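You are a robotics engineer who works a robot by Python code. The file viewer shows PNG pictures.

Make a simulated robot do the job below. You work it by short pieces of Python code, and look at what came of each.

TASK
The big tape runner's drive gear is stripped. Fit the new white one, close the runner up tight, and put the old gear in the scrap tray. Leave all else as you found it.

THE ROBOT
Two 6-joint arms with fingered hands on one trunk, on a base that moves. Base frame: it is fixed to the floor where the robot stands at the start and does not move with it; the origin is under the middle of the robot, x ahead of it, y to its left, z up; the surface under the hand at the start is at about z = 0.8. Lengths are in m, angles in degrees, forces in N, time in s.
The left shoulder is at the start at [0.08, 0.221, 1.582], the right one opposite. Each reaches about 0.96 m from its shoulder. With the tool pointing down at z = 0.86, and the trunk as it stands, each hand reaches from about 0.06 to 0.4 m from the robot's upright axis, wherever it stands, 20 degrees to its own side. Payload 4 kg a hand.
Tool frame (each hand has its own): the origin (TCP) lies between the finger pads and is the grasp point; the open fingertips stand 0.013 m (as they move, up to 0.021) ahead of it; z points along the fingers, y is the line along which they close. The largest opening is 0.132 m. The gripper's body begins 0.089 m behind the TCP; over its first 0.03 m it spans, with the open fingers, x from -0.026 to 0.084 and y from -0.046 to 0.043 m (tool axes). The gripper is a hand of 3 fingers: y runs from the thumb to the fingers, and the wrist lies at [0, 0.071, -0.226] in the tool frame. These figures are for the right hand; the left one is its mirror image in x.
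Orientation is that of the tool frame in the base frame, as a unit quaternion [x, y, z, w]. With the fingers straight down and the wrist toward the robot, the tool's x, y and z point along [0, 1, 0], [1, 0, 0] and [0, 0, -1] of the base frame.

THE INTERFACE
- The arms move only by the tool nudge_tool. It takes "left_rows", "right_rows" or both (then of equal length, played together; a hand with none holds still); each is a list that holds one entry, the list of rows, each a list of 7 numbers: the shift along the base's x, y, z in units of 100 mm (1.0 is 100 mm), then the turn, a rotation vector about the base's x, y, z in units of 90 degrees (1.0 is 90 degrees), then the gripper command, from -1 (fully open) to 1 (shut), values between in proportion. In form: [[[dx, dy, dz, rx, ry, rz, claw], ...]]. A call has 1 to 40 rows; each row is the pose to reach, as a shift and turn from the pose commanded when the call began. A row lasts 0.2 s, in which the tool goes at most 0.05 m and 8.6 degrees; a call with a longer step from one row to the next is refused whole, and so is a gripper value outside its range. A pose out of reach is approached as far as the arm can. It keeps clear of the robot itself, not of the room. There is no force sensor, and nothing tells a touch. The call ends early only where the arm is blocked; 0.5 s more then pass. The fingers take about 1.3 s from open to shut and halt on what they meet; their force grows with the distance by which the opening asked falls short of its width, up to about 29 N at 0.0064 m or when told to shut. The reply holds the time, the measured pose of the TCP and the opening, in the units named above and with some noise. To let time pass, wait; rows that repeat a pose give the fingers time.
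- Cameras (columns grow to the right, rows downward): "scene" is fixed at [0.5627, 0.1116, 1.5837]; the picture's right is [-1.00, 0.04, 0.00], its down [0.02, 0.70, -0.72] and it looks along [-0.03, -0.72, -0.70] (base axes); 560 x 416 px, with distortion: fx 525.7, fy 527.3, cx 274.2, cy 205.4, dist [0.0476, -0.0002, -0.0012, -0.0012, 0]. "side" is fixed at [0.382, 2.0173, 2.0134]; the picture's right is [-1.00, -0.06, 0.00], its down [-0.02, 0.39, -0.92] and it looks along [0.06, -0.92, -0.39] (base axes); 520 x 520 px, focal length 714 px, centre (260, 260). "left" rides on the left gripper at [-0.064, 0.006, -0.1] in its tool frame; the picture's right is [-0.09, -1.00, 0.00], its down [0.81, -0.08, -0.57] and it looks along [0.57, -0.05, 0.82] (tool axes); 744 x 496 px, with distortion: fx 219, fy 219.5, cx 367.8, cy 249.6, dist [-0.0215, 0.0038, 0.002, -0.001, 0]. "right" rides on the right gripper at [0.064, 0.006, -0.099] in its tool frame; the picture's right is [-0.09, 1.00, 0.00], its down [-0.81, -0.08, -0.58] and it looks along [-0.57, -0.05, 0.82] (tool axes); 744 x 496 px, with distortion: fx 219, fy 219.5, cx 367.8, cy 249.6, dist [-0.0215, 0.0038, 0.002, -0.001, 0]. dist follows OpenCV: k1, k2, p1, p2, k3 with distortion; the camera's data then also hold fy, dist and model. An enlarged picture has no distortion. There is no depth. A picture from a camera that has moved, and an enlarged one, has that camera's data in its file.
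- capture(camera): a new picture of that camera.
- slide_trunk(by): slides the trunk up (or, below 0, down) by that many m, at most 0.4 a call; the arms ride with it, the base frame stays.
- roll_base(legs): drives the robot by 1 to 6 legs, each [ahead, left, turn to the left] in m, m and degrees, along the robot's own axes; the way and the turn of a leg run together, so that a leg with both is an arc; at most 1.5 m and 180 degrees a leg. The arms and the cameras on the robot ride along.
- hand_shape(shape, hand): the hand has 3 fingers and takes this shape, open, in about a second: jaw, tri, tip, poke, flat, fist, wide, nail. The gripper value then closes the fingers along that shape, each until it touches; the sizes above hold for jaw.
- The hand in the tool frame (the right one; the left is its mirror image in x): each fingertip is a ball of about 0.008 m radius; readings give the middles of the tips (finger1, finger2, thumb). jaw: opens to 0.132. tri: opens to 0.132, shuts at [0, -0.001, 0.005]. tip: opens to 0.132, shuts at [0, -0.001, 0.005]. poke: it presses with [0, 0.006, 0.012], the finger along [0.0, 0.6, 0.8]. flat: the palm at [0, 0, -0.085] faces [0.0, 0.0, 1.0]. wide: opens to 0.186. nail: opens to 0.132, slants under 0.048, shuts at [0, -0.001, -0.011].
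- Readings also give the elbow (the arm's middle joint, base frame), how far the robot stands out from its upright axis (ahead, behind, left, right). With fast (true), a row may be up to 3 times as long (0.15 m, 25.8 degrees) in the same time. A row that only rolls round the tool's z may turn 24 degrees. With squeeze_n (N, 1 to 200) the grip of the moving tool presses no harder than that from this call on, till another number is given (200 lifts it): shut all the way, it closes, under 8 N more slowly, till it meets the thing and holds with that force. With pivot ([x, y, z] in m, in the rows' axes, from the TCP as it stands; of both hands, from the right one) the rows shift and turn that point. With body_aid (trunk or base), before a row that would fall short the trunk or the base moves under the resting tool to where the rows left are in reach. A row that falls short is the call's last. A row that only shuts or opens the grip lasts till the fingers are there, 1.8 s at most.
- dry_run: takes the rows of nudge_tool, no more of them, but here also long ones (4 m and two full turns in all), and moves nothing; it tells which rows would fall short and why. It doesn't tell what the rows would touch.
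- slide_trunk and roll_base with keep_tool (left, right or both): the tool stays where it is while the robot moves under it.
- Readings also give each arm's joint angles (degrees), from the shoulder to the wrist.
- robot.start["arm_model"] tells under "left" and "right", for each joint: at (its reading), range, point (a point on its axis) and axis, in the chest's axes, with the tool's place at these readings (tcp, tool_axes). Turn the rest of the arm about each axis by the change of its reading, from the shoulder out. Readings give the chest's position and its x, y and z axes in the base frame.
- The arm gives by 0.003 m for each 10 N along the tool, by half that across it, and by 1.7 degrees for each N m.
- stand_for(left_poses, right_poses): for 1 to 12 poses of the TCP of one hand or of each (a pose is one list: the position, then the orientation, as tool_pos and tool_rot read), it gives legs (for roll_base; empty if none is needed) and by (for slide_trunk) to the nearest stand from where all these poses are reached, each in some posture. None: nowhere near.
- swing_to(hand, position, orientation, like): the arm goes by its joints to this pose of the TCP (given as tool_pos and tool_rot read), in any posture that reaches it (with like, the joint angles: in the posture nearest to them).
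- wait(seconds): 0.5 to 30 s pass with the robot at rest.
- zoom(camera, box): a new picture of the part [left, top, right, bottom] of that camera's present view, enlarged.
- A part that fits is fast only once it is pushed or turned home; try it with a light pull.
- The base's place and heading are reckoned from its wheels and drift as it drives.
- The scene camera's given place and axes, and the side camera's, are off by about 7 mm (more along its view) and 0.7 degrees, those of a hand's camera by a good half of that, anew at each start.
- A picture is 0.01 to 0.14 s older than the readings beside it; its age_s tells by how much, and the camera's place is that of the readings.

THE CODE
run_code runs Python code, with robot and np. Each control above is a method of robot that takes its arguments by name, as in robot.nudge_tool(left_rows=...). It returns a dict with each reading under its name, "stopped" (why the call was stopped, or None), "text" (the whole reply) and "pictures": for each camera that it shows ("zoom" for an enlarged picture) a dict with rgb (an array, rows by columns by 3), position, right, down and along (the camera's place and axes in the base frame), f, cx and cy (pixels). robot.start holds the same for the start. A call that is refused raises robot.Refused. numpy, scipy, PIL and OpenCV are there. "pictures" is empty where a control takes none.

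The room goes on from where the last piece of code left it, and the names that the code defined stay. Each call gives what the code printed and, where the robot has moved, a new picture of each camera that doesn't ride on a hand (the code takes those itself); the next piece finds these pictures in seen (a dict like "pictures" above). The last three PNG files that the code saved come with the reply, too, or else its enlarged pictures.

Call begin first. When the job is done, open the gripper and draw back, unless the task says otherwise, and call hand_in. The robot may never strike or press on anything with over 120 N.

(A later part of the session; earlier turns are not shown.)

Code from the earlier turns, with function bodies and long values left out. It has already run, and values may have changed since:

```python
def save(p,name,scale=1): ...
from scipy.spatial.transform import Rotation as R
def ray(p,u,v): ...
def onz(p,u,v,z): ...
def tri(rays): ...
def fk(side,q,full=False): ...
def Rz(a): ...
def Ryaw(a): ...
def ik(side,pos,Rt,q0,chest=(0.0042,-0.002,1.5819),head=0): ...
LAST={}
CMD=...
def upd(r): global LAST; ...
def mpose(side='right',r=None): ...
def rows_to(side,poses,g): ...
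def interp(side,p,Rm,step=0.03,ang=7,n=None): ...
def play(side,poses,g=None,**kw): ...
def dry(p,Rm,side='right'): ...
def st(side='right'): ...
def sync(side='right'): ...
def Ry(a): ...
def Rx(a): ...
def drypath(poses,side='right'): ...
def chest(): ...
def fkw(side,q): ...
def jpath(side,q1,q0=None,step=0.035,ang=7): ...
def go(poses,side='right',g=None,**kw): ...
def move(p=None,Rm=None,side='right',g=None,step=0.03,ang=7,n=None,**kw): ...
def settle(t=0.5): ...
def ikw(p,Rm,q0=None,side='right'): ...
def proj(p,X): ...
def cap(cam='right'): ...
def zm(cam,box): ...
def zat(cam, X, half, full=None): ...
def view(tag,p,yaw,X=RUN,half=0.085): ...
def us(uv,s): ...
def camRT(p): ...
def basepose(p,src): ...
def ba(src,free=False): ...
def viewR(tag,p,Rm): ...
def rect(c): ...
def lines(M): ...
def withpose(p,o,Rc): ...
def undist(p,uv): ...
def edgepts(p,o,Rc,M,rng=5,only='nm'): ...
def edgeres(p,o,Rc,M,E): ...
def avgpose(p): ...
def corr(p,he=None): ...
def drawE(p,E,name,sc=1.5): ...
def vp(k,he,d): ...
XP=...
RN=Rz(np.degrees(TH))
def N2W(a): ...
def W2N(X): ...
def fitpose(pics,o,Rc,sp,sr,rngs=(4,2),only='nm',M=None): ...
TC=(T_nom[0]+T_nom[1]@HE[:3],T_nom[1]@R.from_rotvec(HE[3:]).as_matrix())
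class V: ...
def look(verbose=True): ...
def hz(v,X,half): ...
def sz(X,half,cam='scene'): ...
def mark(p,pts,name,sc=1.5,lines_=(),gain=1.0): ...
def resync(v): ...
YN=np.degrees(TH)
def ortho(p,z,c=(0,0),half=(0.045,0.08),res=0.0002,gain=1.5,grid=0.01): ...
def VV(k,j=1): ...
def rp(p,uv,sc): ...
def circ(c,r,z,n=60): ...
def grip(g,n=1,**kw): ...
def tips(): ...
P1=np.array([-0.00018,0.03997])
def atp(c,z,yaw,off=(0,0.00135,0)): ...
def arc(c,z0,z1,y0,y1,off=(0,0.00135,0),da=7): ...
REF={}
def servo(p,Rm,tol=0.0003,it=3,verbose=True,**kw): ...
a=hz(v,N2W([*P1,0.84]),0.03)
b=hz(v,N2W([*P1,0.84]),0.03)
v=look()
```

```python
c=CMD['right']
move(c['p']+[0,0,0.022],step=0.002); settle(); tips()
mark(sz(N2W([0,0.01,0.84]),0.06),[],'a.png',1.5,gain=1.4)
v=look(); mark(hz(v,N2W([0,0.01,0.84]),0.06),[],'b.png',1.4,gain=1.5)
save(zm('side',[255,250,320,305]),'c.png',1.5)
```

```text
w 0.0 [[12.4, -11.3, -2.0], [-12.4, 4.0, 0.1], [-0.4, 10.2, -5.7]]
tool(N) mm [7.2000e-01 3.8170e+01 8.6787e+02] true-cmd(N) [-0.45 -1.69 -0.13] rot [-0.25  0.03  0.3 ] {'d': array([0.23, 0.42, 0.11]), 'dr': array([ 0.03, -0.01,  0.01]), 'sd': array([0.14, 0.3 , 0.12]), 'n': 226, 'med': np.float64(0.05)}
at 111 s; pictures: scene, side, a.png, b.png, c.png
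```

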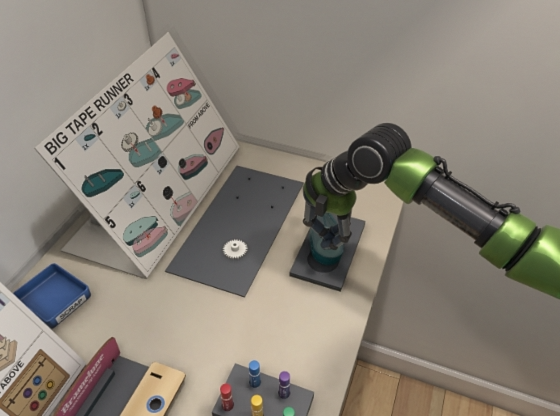

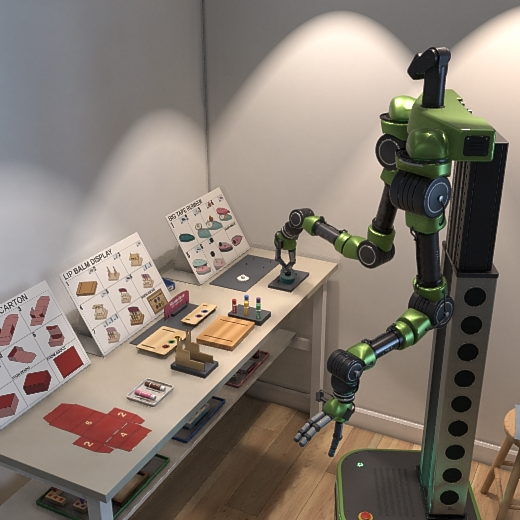

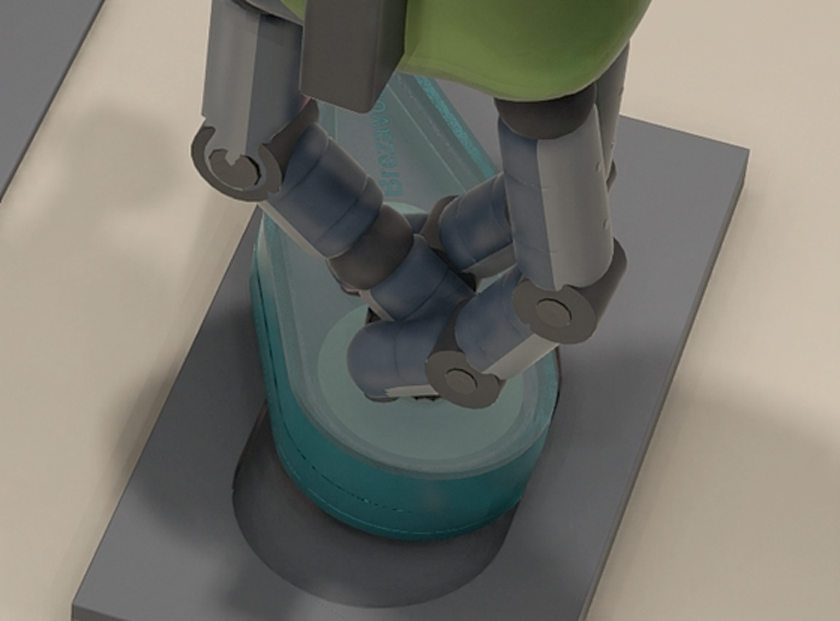

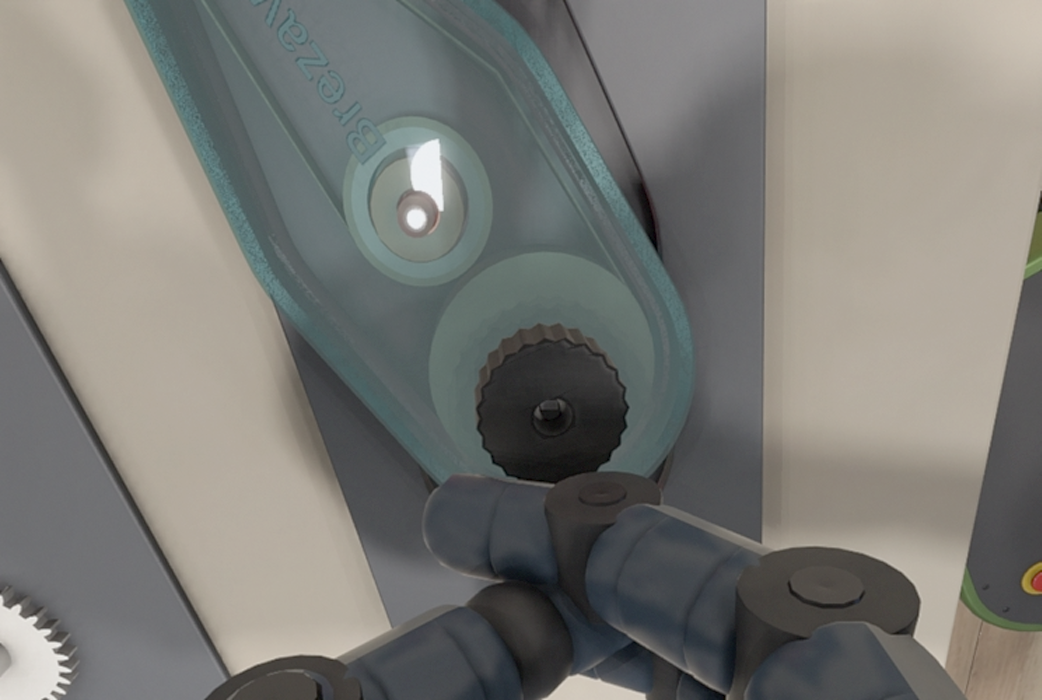

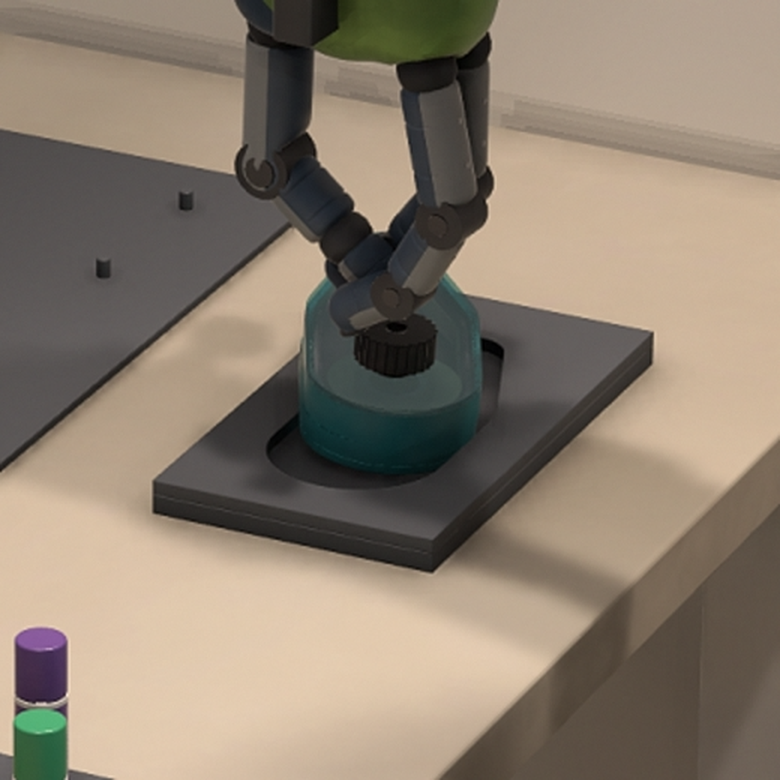

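```python
move(c['p']+[0,0,0.03],step=0.008); grip(0.0,2); tips()
move(N2W([0.01,0.05,0.93]),Ryaw(-190)); settle(); v=look(); resync(v)
h1=hz(v,N2W([0.01,0.0,0.83]),0.085); 
move(N2W([0.0,-0.11,0.93]),Ryaw(-175)); settle(); v=look(); resync(v)
h2=hz(v,N2W([0.01,0.0,0.83]),0.06); s1=sz(N2W([0.01,0,0.83]),0.065)
save(np.hstack([ortho(p,0.8355,(0.01,0),(0.06,0.085),0.00025) for p in(h1,h2,s1)]),'a.png')
mark(h2,[],'b.png',1.5,gain=1.6); mark(s1,[],'c.png',1.8,gain=1.4)
```

```text
w 0.0658 [[12.7, 41.4, 4.8], [-11.8, 41.2, 4.5], [-0.1, -42.6, 4.7]]
tool(N) mm [ 11.07  49.11 929.08] true-cmd(N) [ 1.07 -0.89 -0.92] rot [-0.25 -0.29  0.02] {'d': array([-0.02, -0.49,  0.15]), 'dr': array([-0.03, -0.  ,  0.01]), 'sd': array([0.14, 0.23, 0.13]), 'n': 282, 'med': np.float64(0.06)}
tool(N) mm [ 5.5000e-01 -1.1095e+02  9.3138e+02] true-cmd(N) [ 0.55 -0.95  1.38] rot [ 0.22 -0.03 -0.09] {'d': array([-0.03, -0.28, -0.06]), 'dr': array([-0.07, -0.  ,  0.04]), 'sd': array([0.14, 0.18, 0.16]), 'n': 334, 'med': np.float64(0.07)}
at 117 s; pictures: scene, side, a.png, b.png, c.png
```

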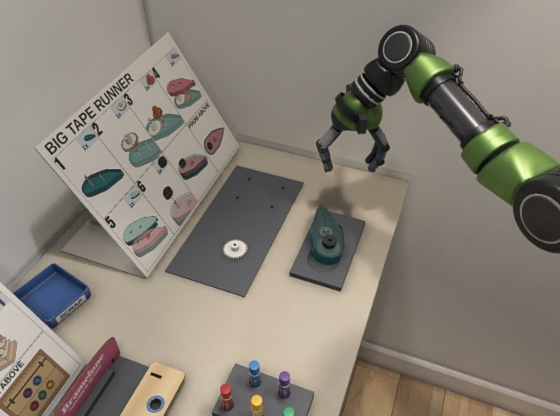

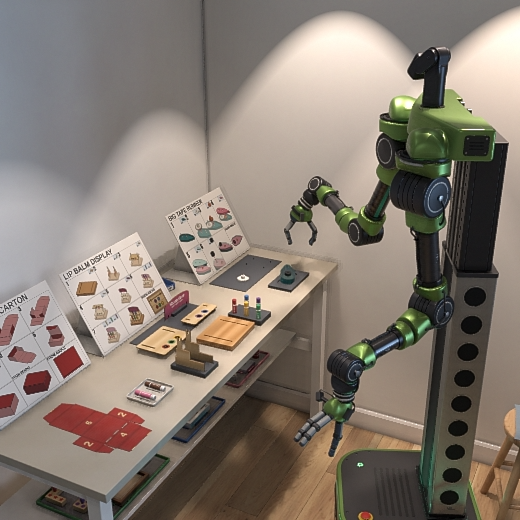

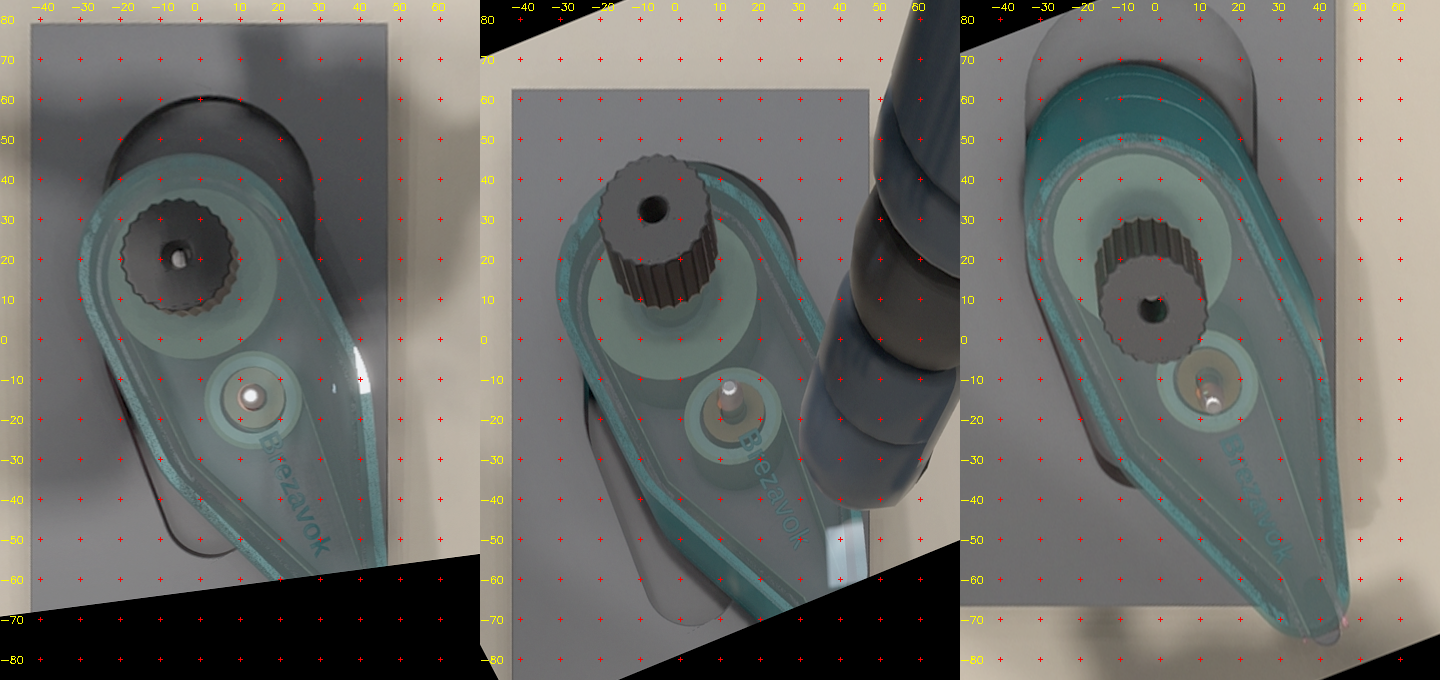

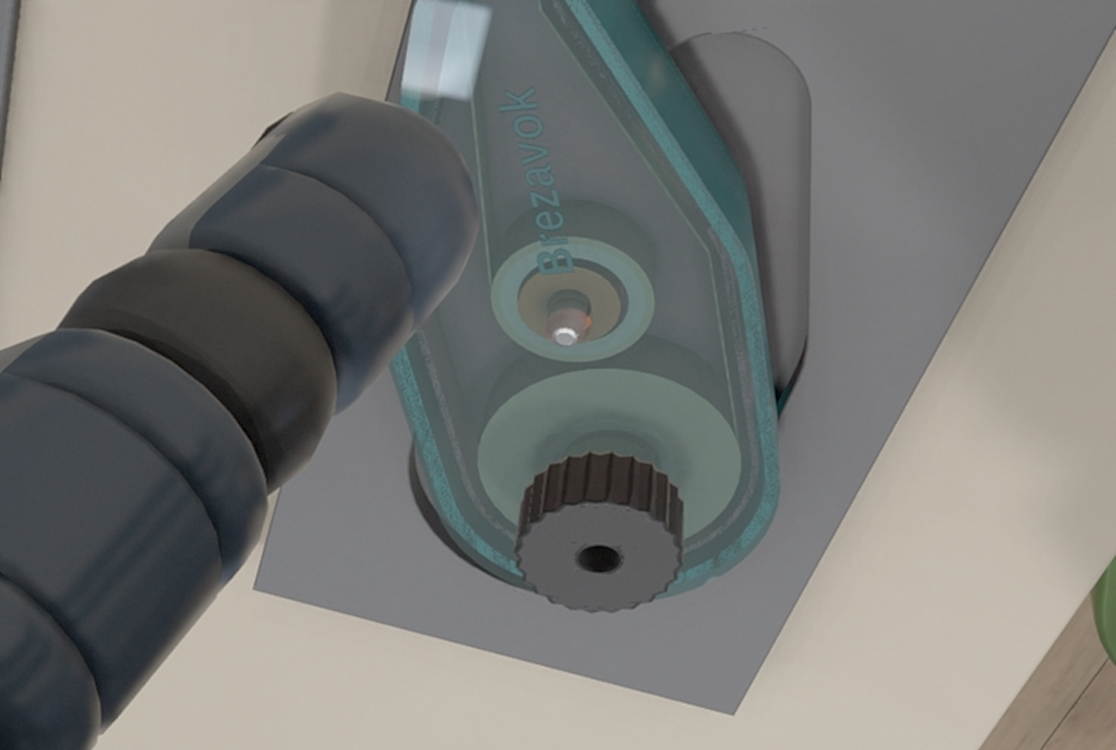

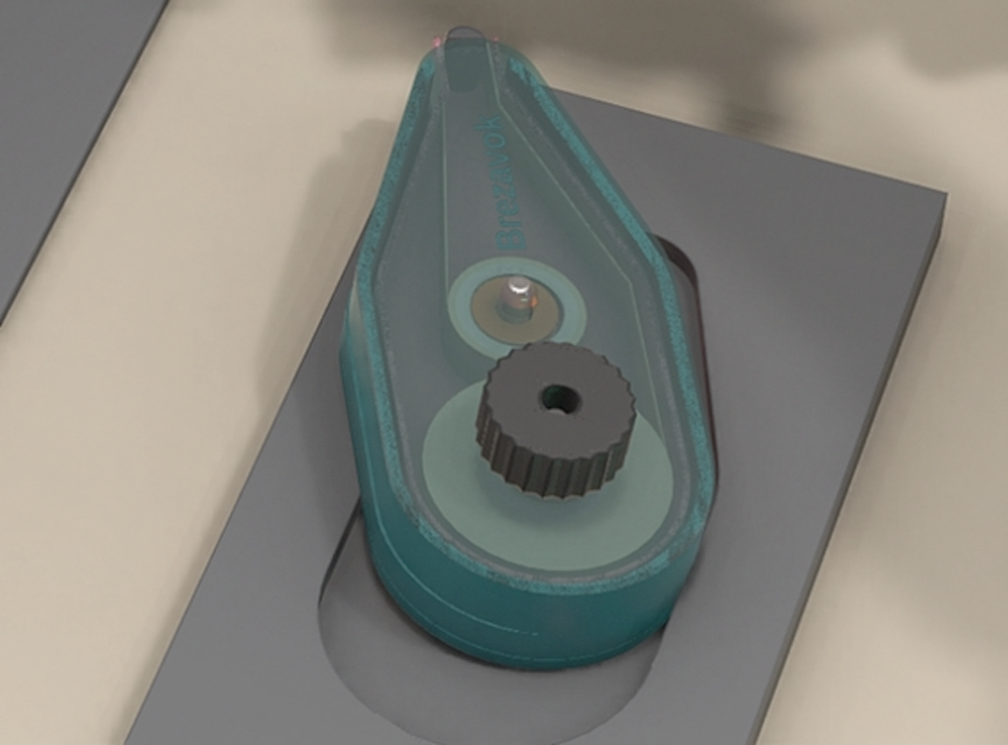

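```python
nut,e=tri([rp(h2,(599,558),1.5),rp(s1,(559,398),1.8)]); print(W2N(nut)*1000,e)
p2,e=tri([rp(h2,(566,336),1.5),rp(s1,(519,286),1.8)]); print(W2N(p2)*1000,e)
d=W2N(nut)-W2N(p2); print('len',np.hypot(*d[:2])*1000,'dz',d[2]*1000,'yaw',np.degrees(np.arctan2(-d[0],d[1])))
save(np.hstack([ortho(p,0.8115,(0.01,0),(0.06,0.085),0.00025,gain=2) for p in(h1,h2,s1)]),'a.png')
save(zm('side',[262,255,312,300]),'b.png',1.8)
```

```text
[ -4.29172048  18.77753504 848.65043102] [np.float64(0.00016104578891639842), np.float64(0.00016104578891645052)]
[ 12.41194004 -14.03151342 837.80536539] [np.float64(0.0001467291068356547), np.float64(0.00014672910683565963)]
len 36.81638134508458 dz 10.845065626863049 yaw 26.981440368346167
at 117 s; pictures: a.png, b.png
```

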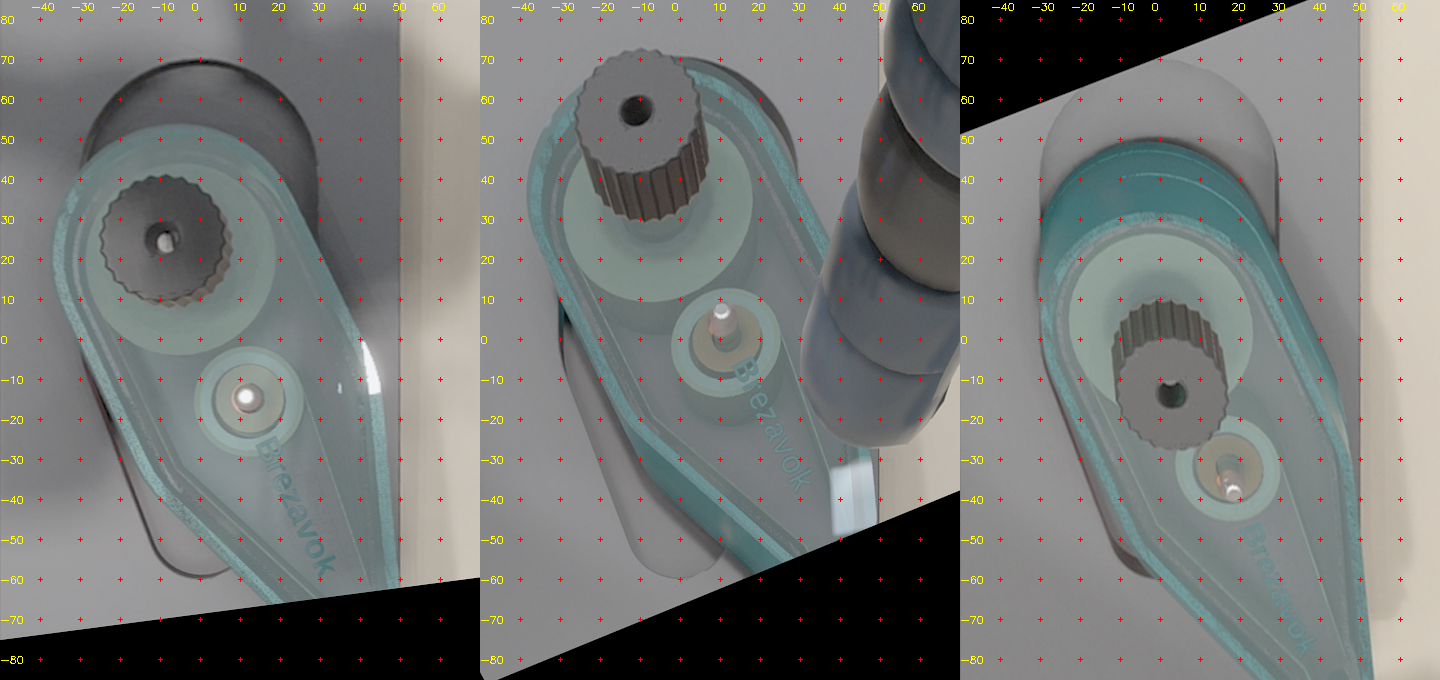

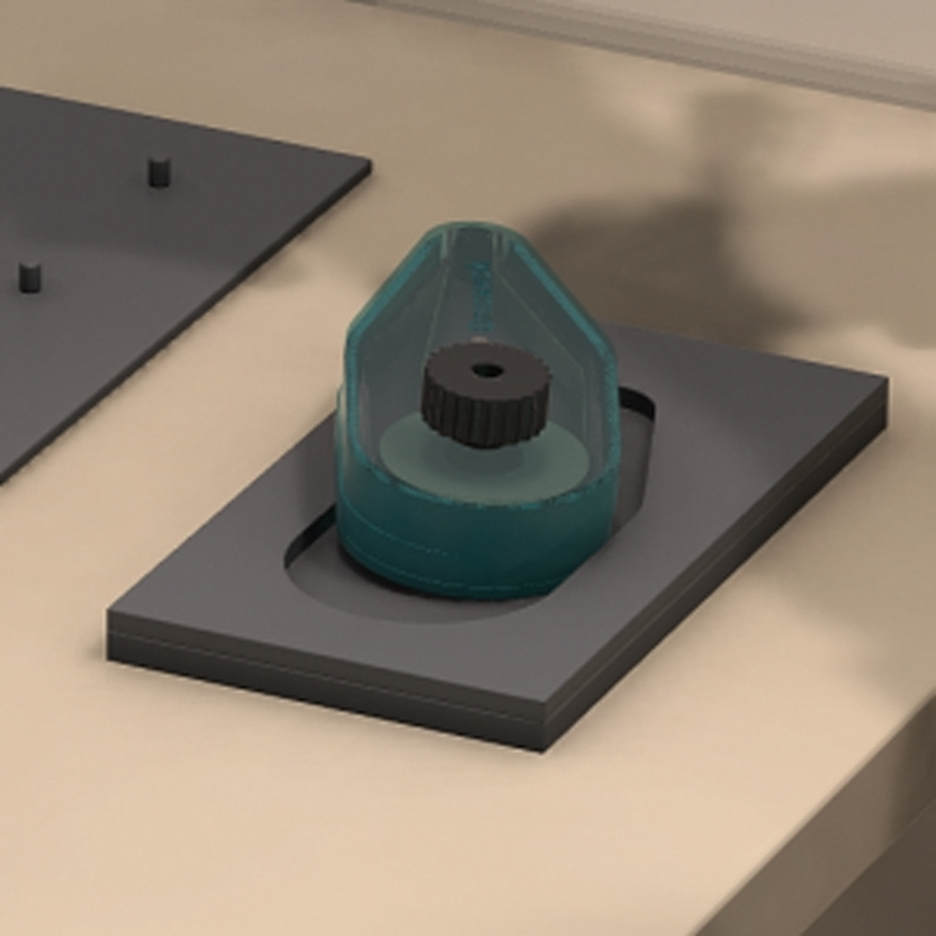

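```python
def sph(p,X,r,n=50):
    d=X-p['position']; L=np.linalg.norm(d); d/=L; u=np.cross(d,[0,0,1.]);u/=np.linalg.norm(u);w=np.cross(d,u); t=np.linspace(0,2*np.pi,n)
    return X-d*r*r/L+(np.outer(np.cos(t),u)+np.outer(np.sin(t),w))*r*np.sqrt(1-r*r/L/L)
def tipsW(p,T=None):
    o,Rc=camRT(p); tR=Rc@TC[1].T; tp=o-tR@TC[0]; T=p['tips'] if T is None else np.array(T)
    return tp+T@tR.T
print(a['tips'],W2N(tipsW(a)))
mark(a,list(tipsW(a)),'a.png',1.5,[sph(a,X,0.008) for X in tipsW(a)]+[circ(P1,0.0134,0.8455),circ(P1,0.0134,0.8345)],gain=1.8)
f=cap('scene'); s=sz(CMD['right']['p']+[0,0,0.03],0.07); mark(s,list(tipsW(v.f)),'b.png',1.8,[sph(s,X,0.008) for X in tipsW(v.f)],gain=1.5)
s=hz(v,v.tp,0.05); mark(s,[],'c.png',1.5,[sph(s,X,0.008) for X in tipsW(v.f)],gain=1.8)
```

```text
[[ 0.0118  0.0313  0.0046]
 [-0.012   0.0306  0.0051]
 [ 0.0002 -0.0318  0.0033]] [[-0.03034715  0.03093832  0.84073931]
 [-0.02758802  0.05458844  0.84025056]
 [ 0.03352     0.03702838  0.8420655 ]]
at 117 s; pictures: a.png, b.png, c.png
```

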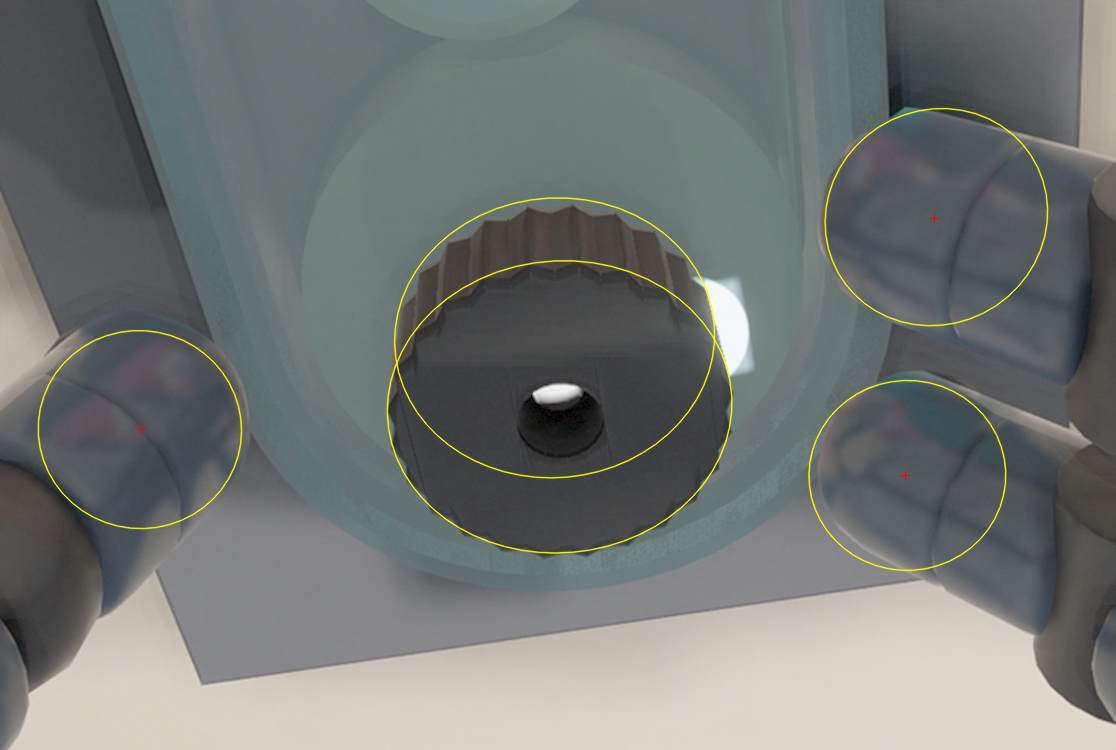

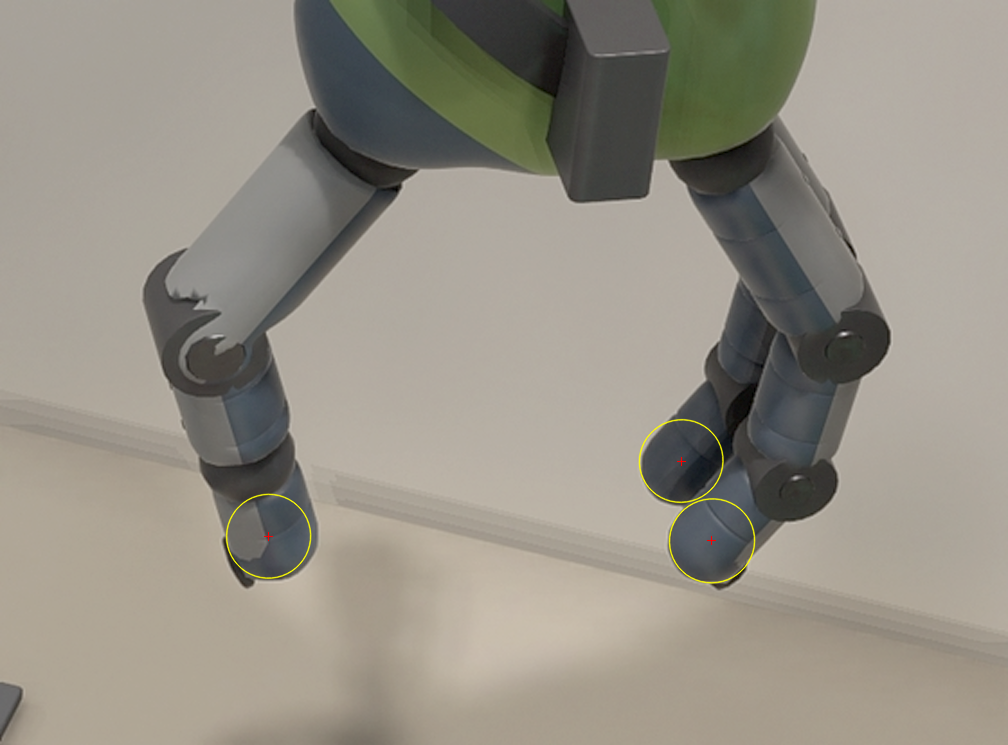

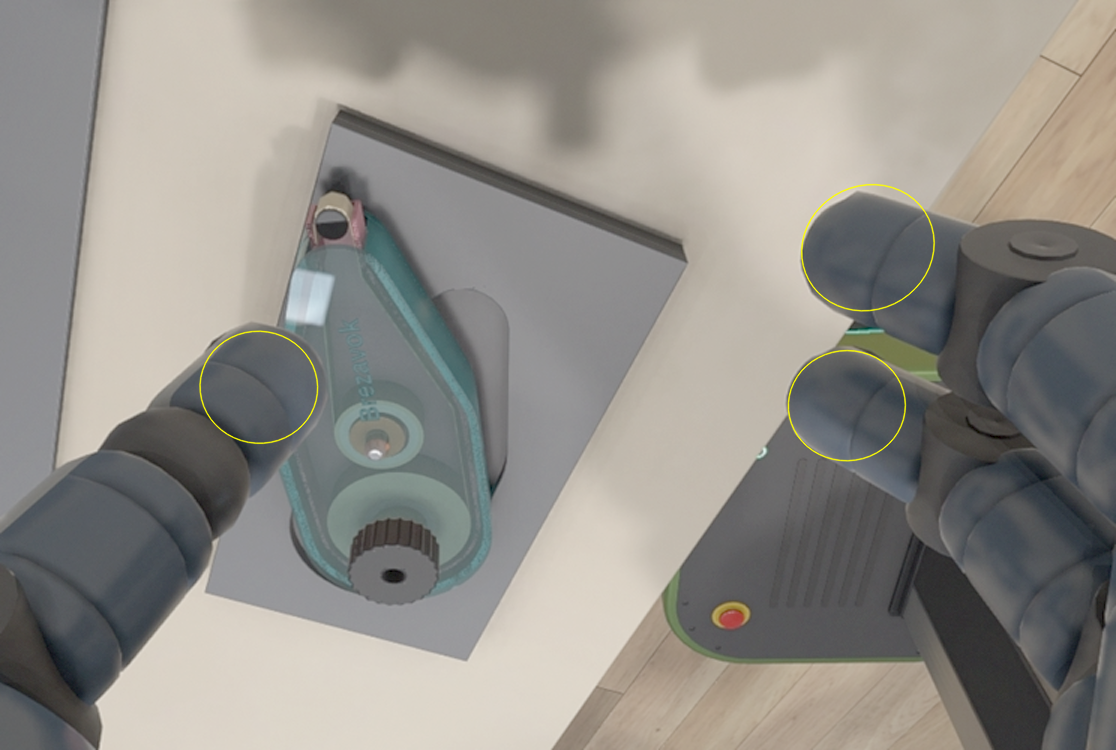

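```python
YR=YN-180   # tool yaw for a runner aligned with the nest
cgr=np.array([0.0087,-0.0042])
grip(-0.12)
move(*atp(cgr,0.875,YR+27,(0,-0.0005,0))); 
v=servo(*atp(cgr,0.86,YR+27,(0,-0.0005,0)),it=1)
v=servo(*atp(cgr,0.8305,YR+27,(0,-0.0005,0)),it=1,step=0.006); tips()
s=hz(v,v.tp,0.045); mark(s,[],'a.png',1.4,gain=1.7); mark(sz(v.tp,0.05),[],'b.png',1.6,gain=1.5); save(zm('side',[262,255,312,300]),'c.png',1.5)
```

```text
servo err mm [-0.32 -0.32 -0.17] rot [-0.19  0.15 -0.01] it 0 219 [0.09 0.16 0.1 ]
servo err mm [-0.52 -0.16  0.38] rot [ 0.39 -0.07  0.01] it 0 201 [0.11 0.12 0.08]
w 0.0733 [[11.3, 44.9, 5.3], [-12.1, 44.0, 4.9], [0.2, -46.3, 3.4]]
at 124 s; pictures: scene, side, a.png, b.png, c.png
```

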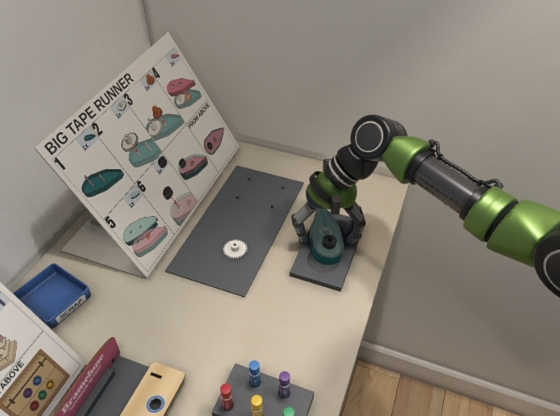

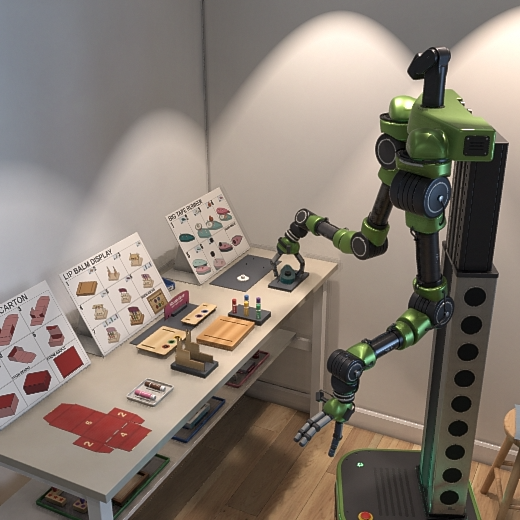

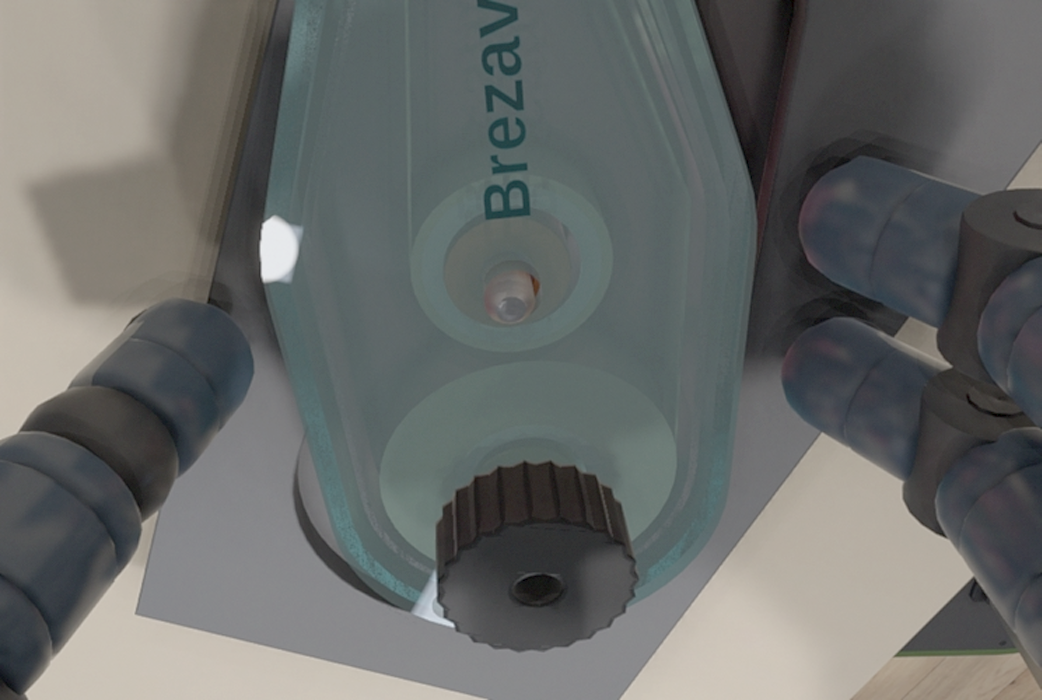

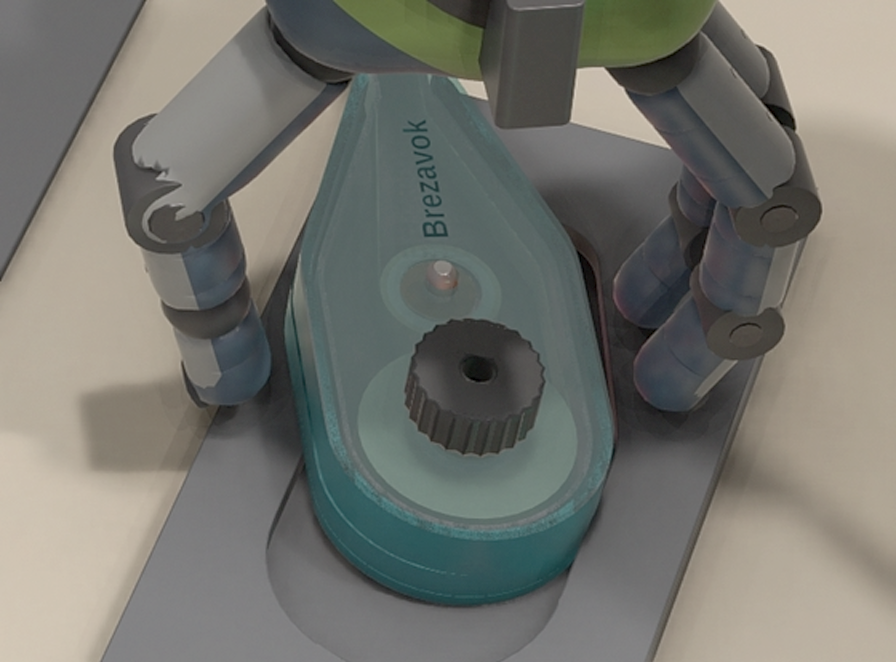

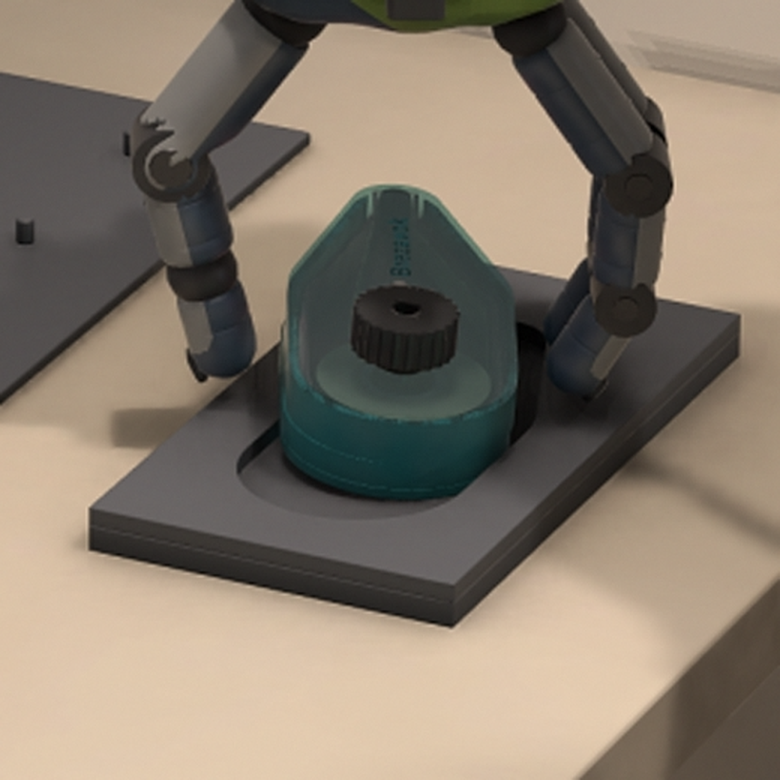

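```python
grip(1.0,squeeze_n=4); tips()
for i in range(3): settle(); tips()
v=look()
s=hz(v,v.tp,0.045); mark(s,[],'a.png',1.4,gain=1.7); mark(sz(v.tp,0.05),[],'b.png',1.6,gain=1.5); save(zm('side',[262,255,312,300]),'c.png',1.5)
```

```text
w 0.0539 [[12.1, 34.8, 5.2], [-12.0, 35.1, 5.0], [-0.9, -36.1, 4.0]]
w 0.0544 [[12.1, 34.8, 5.2], [-12.0, 33.7, 5.1], [-0.9, -36.1, 4.0]]
w 0.0544 [[12.1, 34.8, 5.2], [-12.0, 33.7, 5.1], [-0.9, -36.1, 4.0]]
w 0.0544 [[12.1, 34.8, 5.2], [-12.0, 33.7, 5.1], [-0.9, -36.1, 4.0]]
tool(N) mm [  7.69  -4.67 830.73] true-cmd(N) [-0.56 -0.24  0.23] rot [ 0.41 -0.09  0.  ] {'d': array([ 0.3 , -0.56, -0.02]), 'dr': array([0.03, 0.05, 0.01]), 'sd': array([0.11, 0.12, 0.08]), 'n': 212, 'med': np.float64(0.1)}
at 127 s; pictures: scene, side, a.png, b.png, c.png
```

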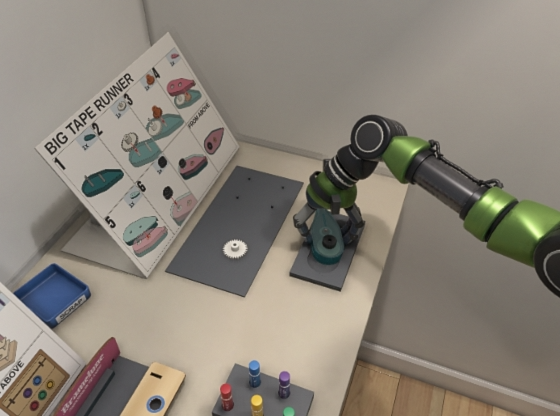

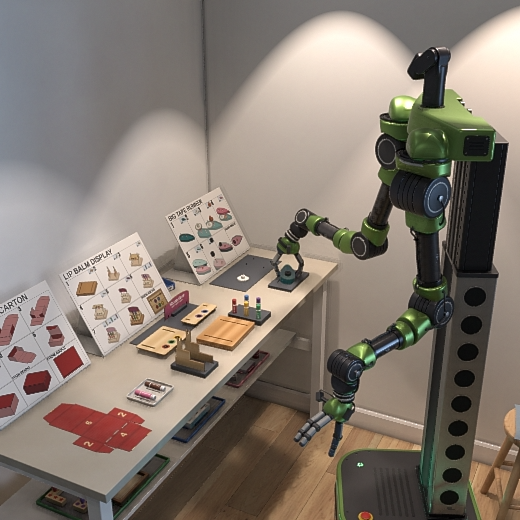

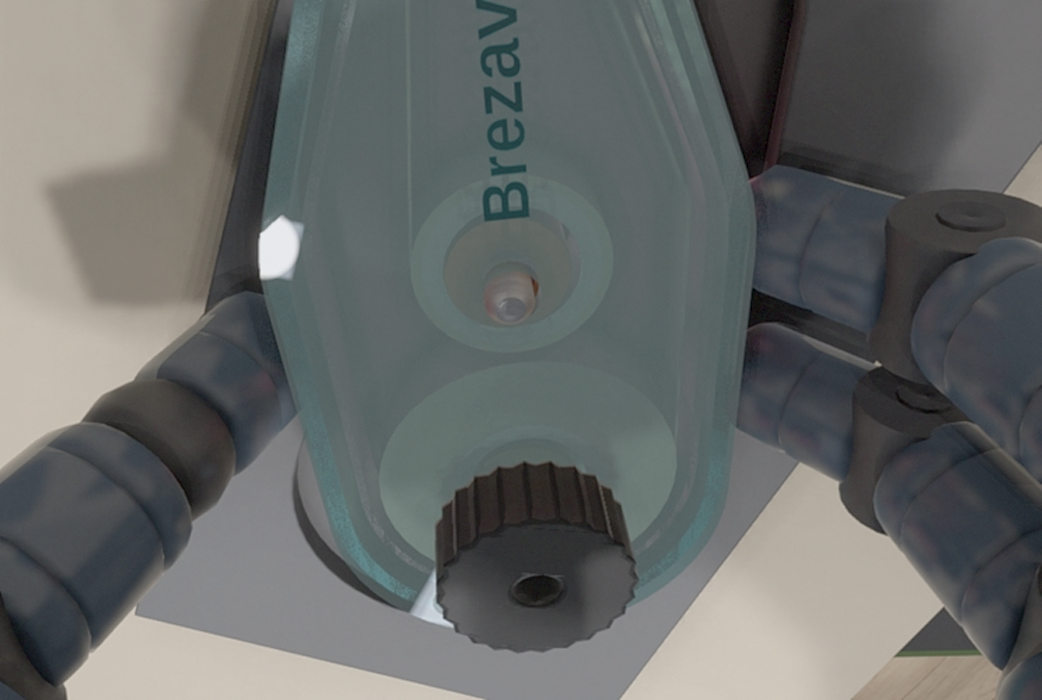

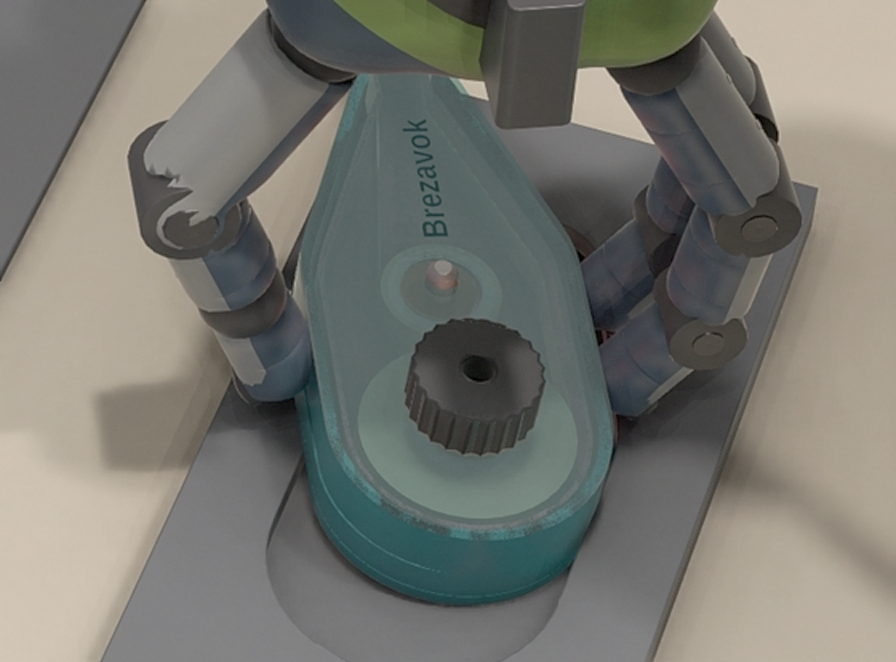

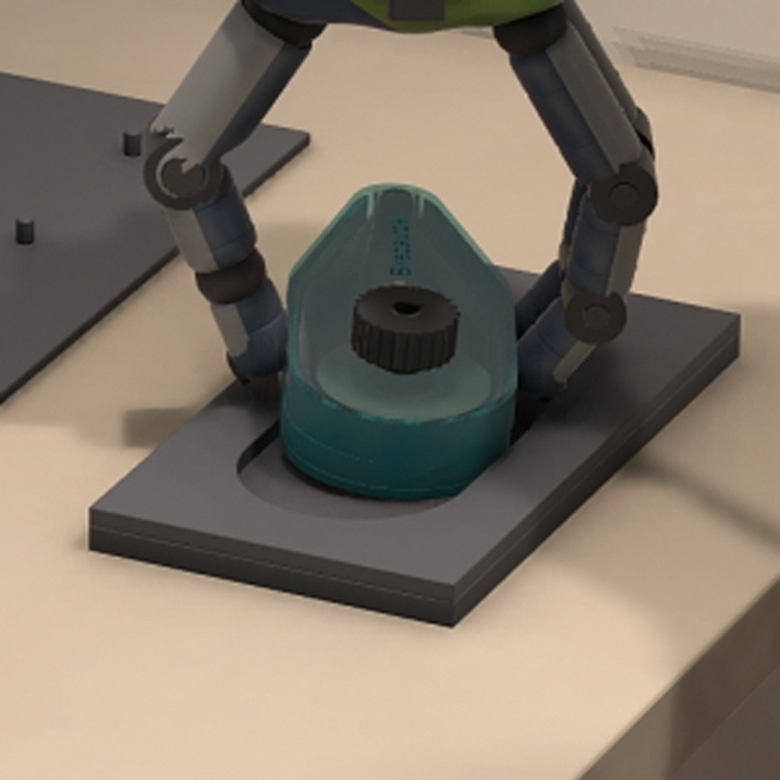

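```python
c=CMD['right']
move(c['p']+[0,0,0.013],step=0.003); settle(); tips()
move(*atp((0,0.014),0.8435,YR,(0,-0.0005,0)),step=0.004,ang=4); settle(); tips(); v=look()
hA=hz(v,v.tp,0.05); sA=sz(v.tp,0.05)
mark(hA,[],'a.png',1.6,gain=1.7); mark(sA,[],'b.png',2,gain=1.5); save(zm('side',[262,255,312,300]),'c.png',1.5)
```

```text
w 0.0544 [[12.1, 34.8, 5.2], [-12.0, 33.7, 5.1], [-0.9, -36.1, 4.0]]
w 0.0419 [[12.5, 27.6, 5.2], [-12.0, 29.1, 5.5], [-0.1, -28.1, 3.1]]
tool(N) mm [5.7000e-01 1.3250e+01 8.4478e+02] true-cmd(N) [ 1.07 -0.75  1.28] rot [ 0.15 -0.69  0.54] {'d': array([-0.65,  0.59, -0.35]), 'dr': array([0.01, 0.03, 0.02]), 'sd': array([0.09, 0.23, 0.11]), 'n': 237, 'med': np.float64(0.06)}
at 131 s; pictures: scene, side, a.png, b.png, c.png
```

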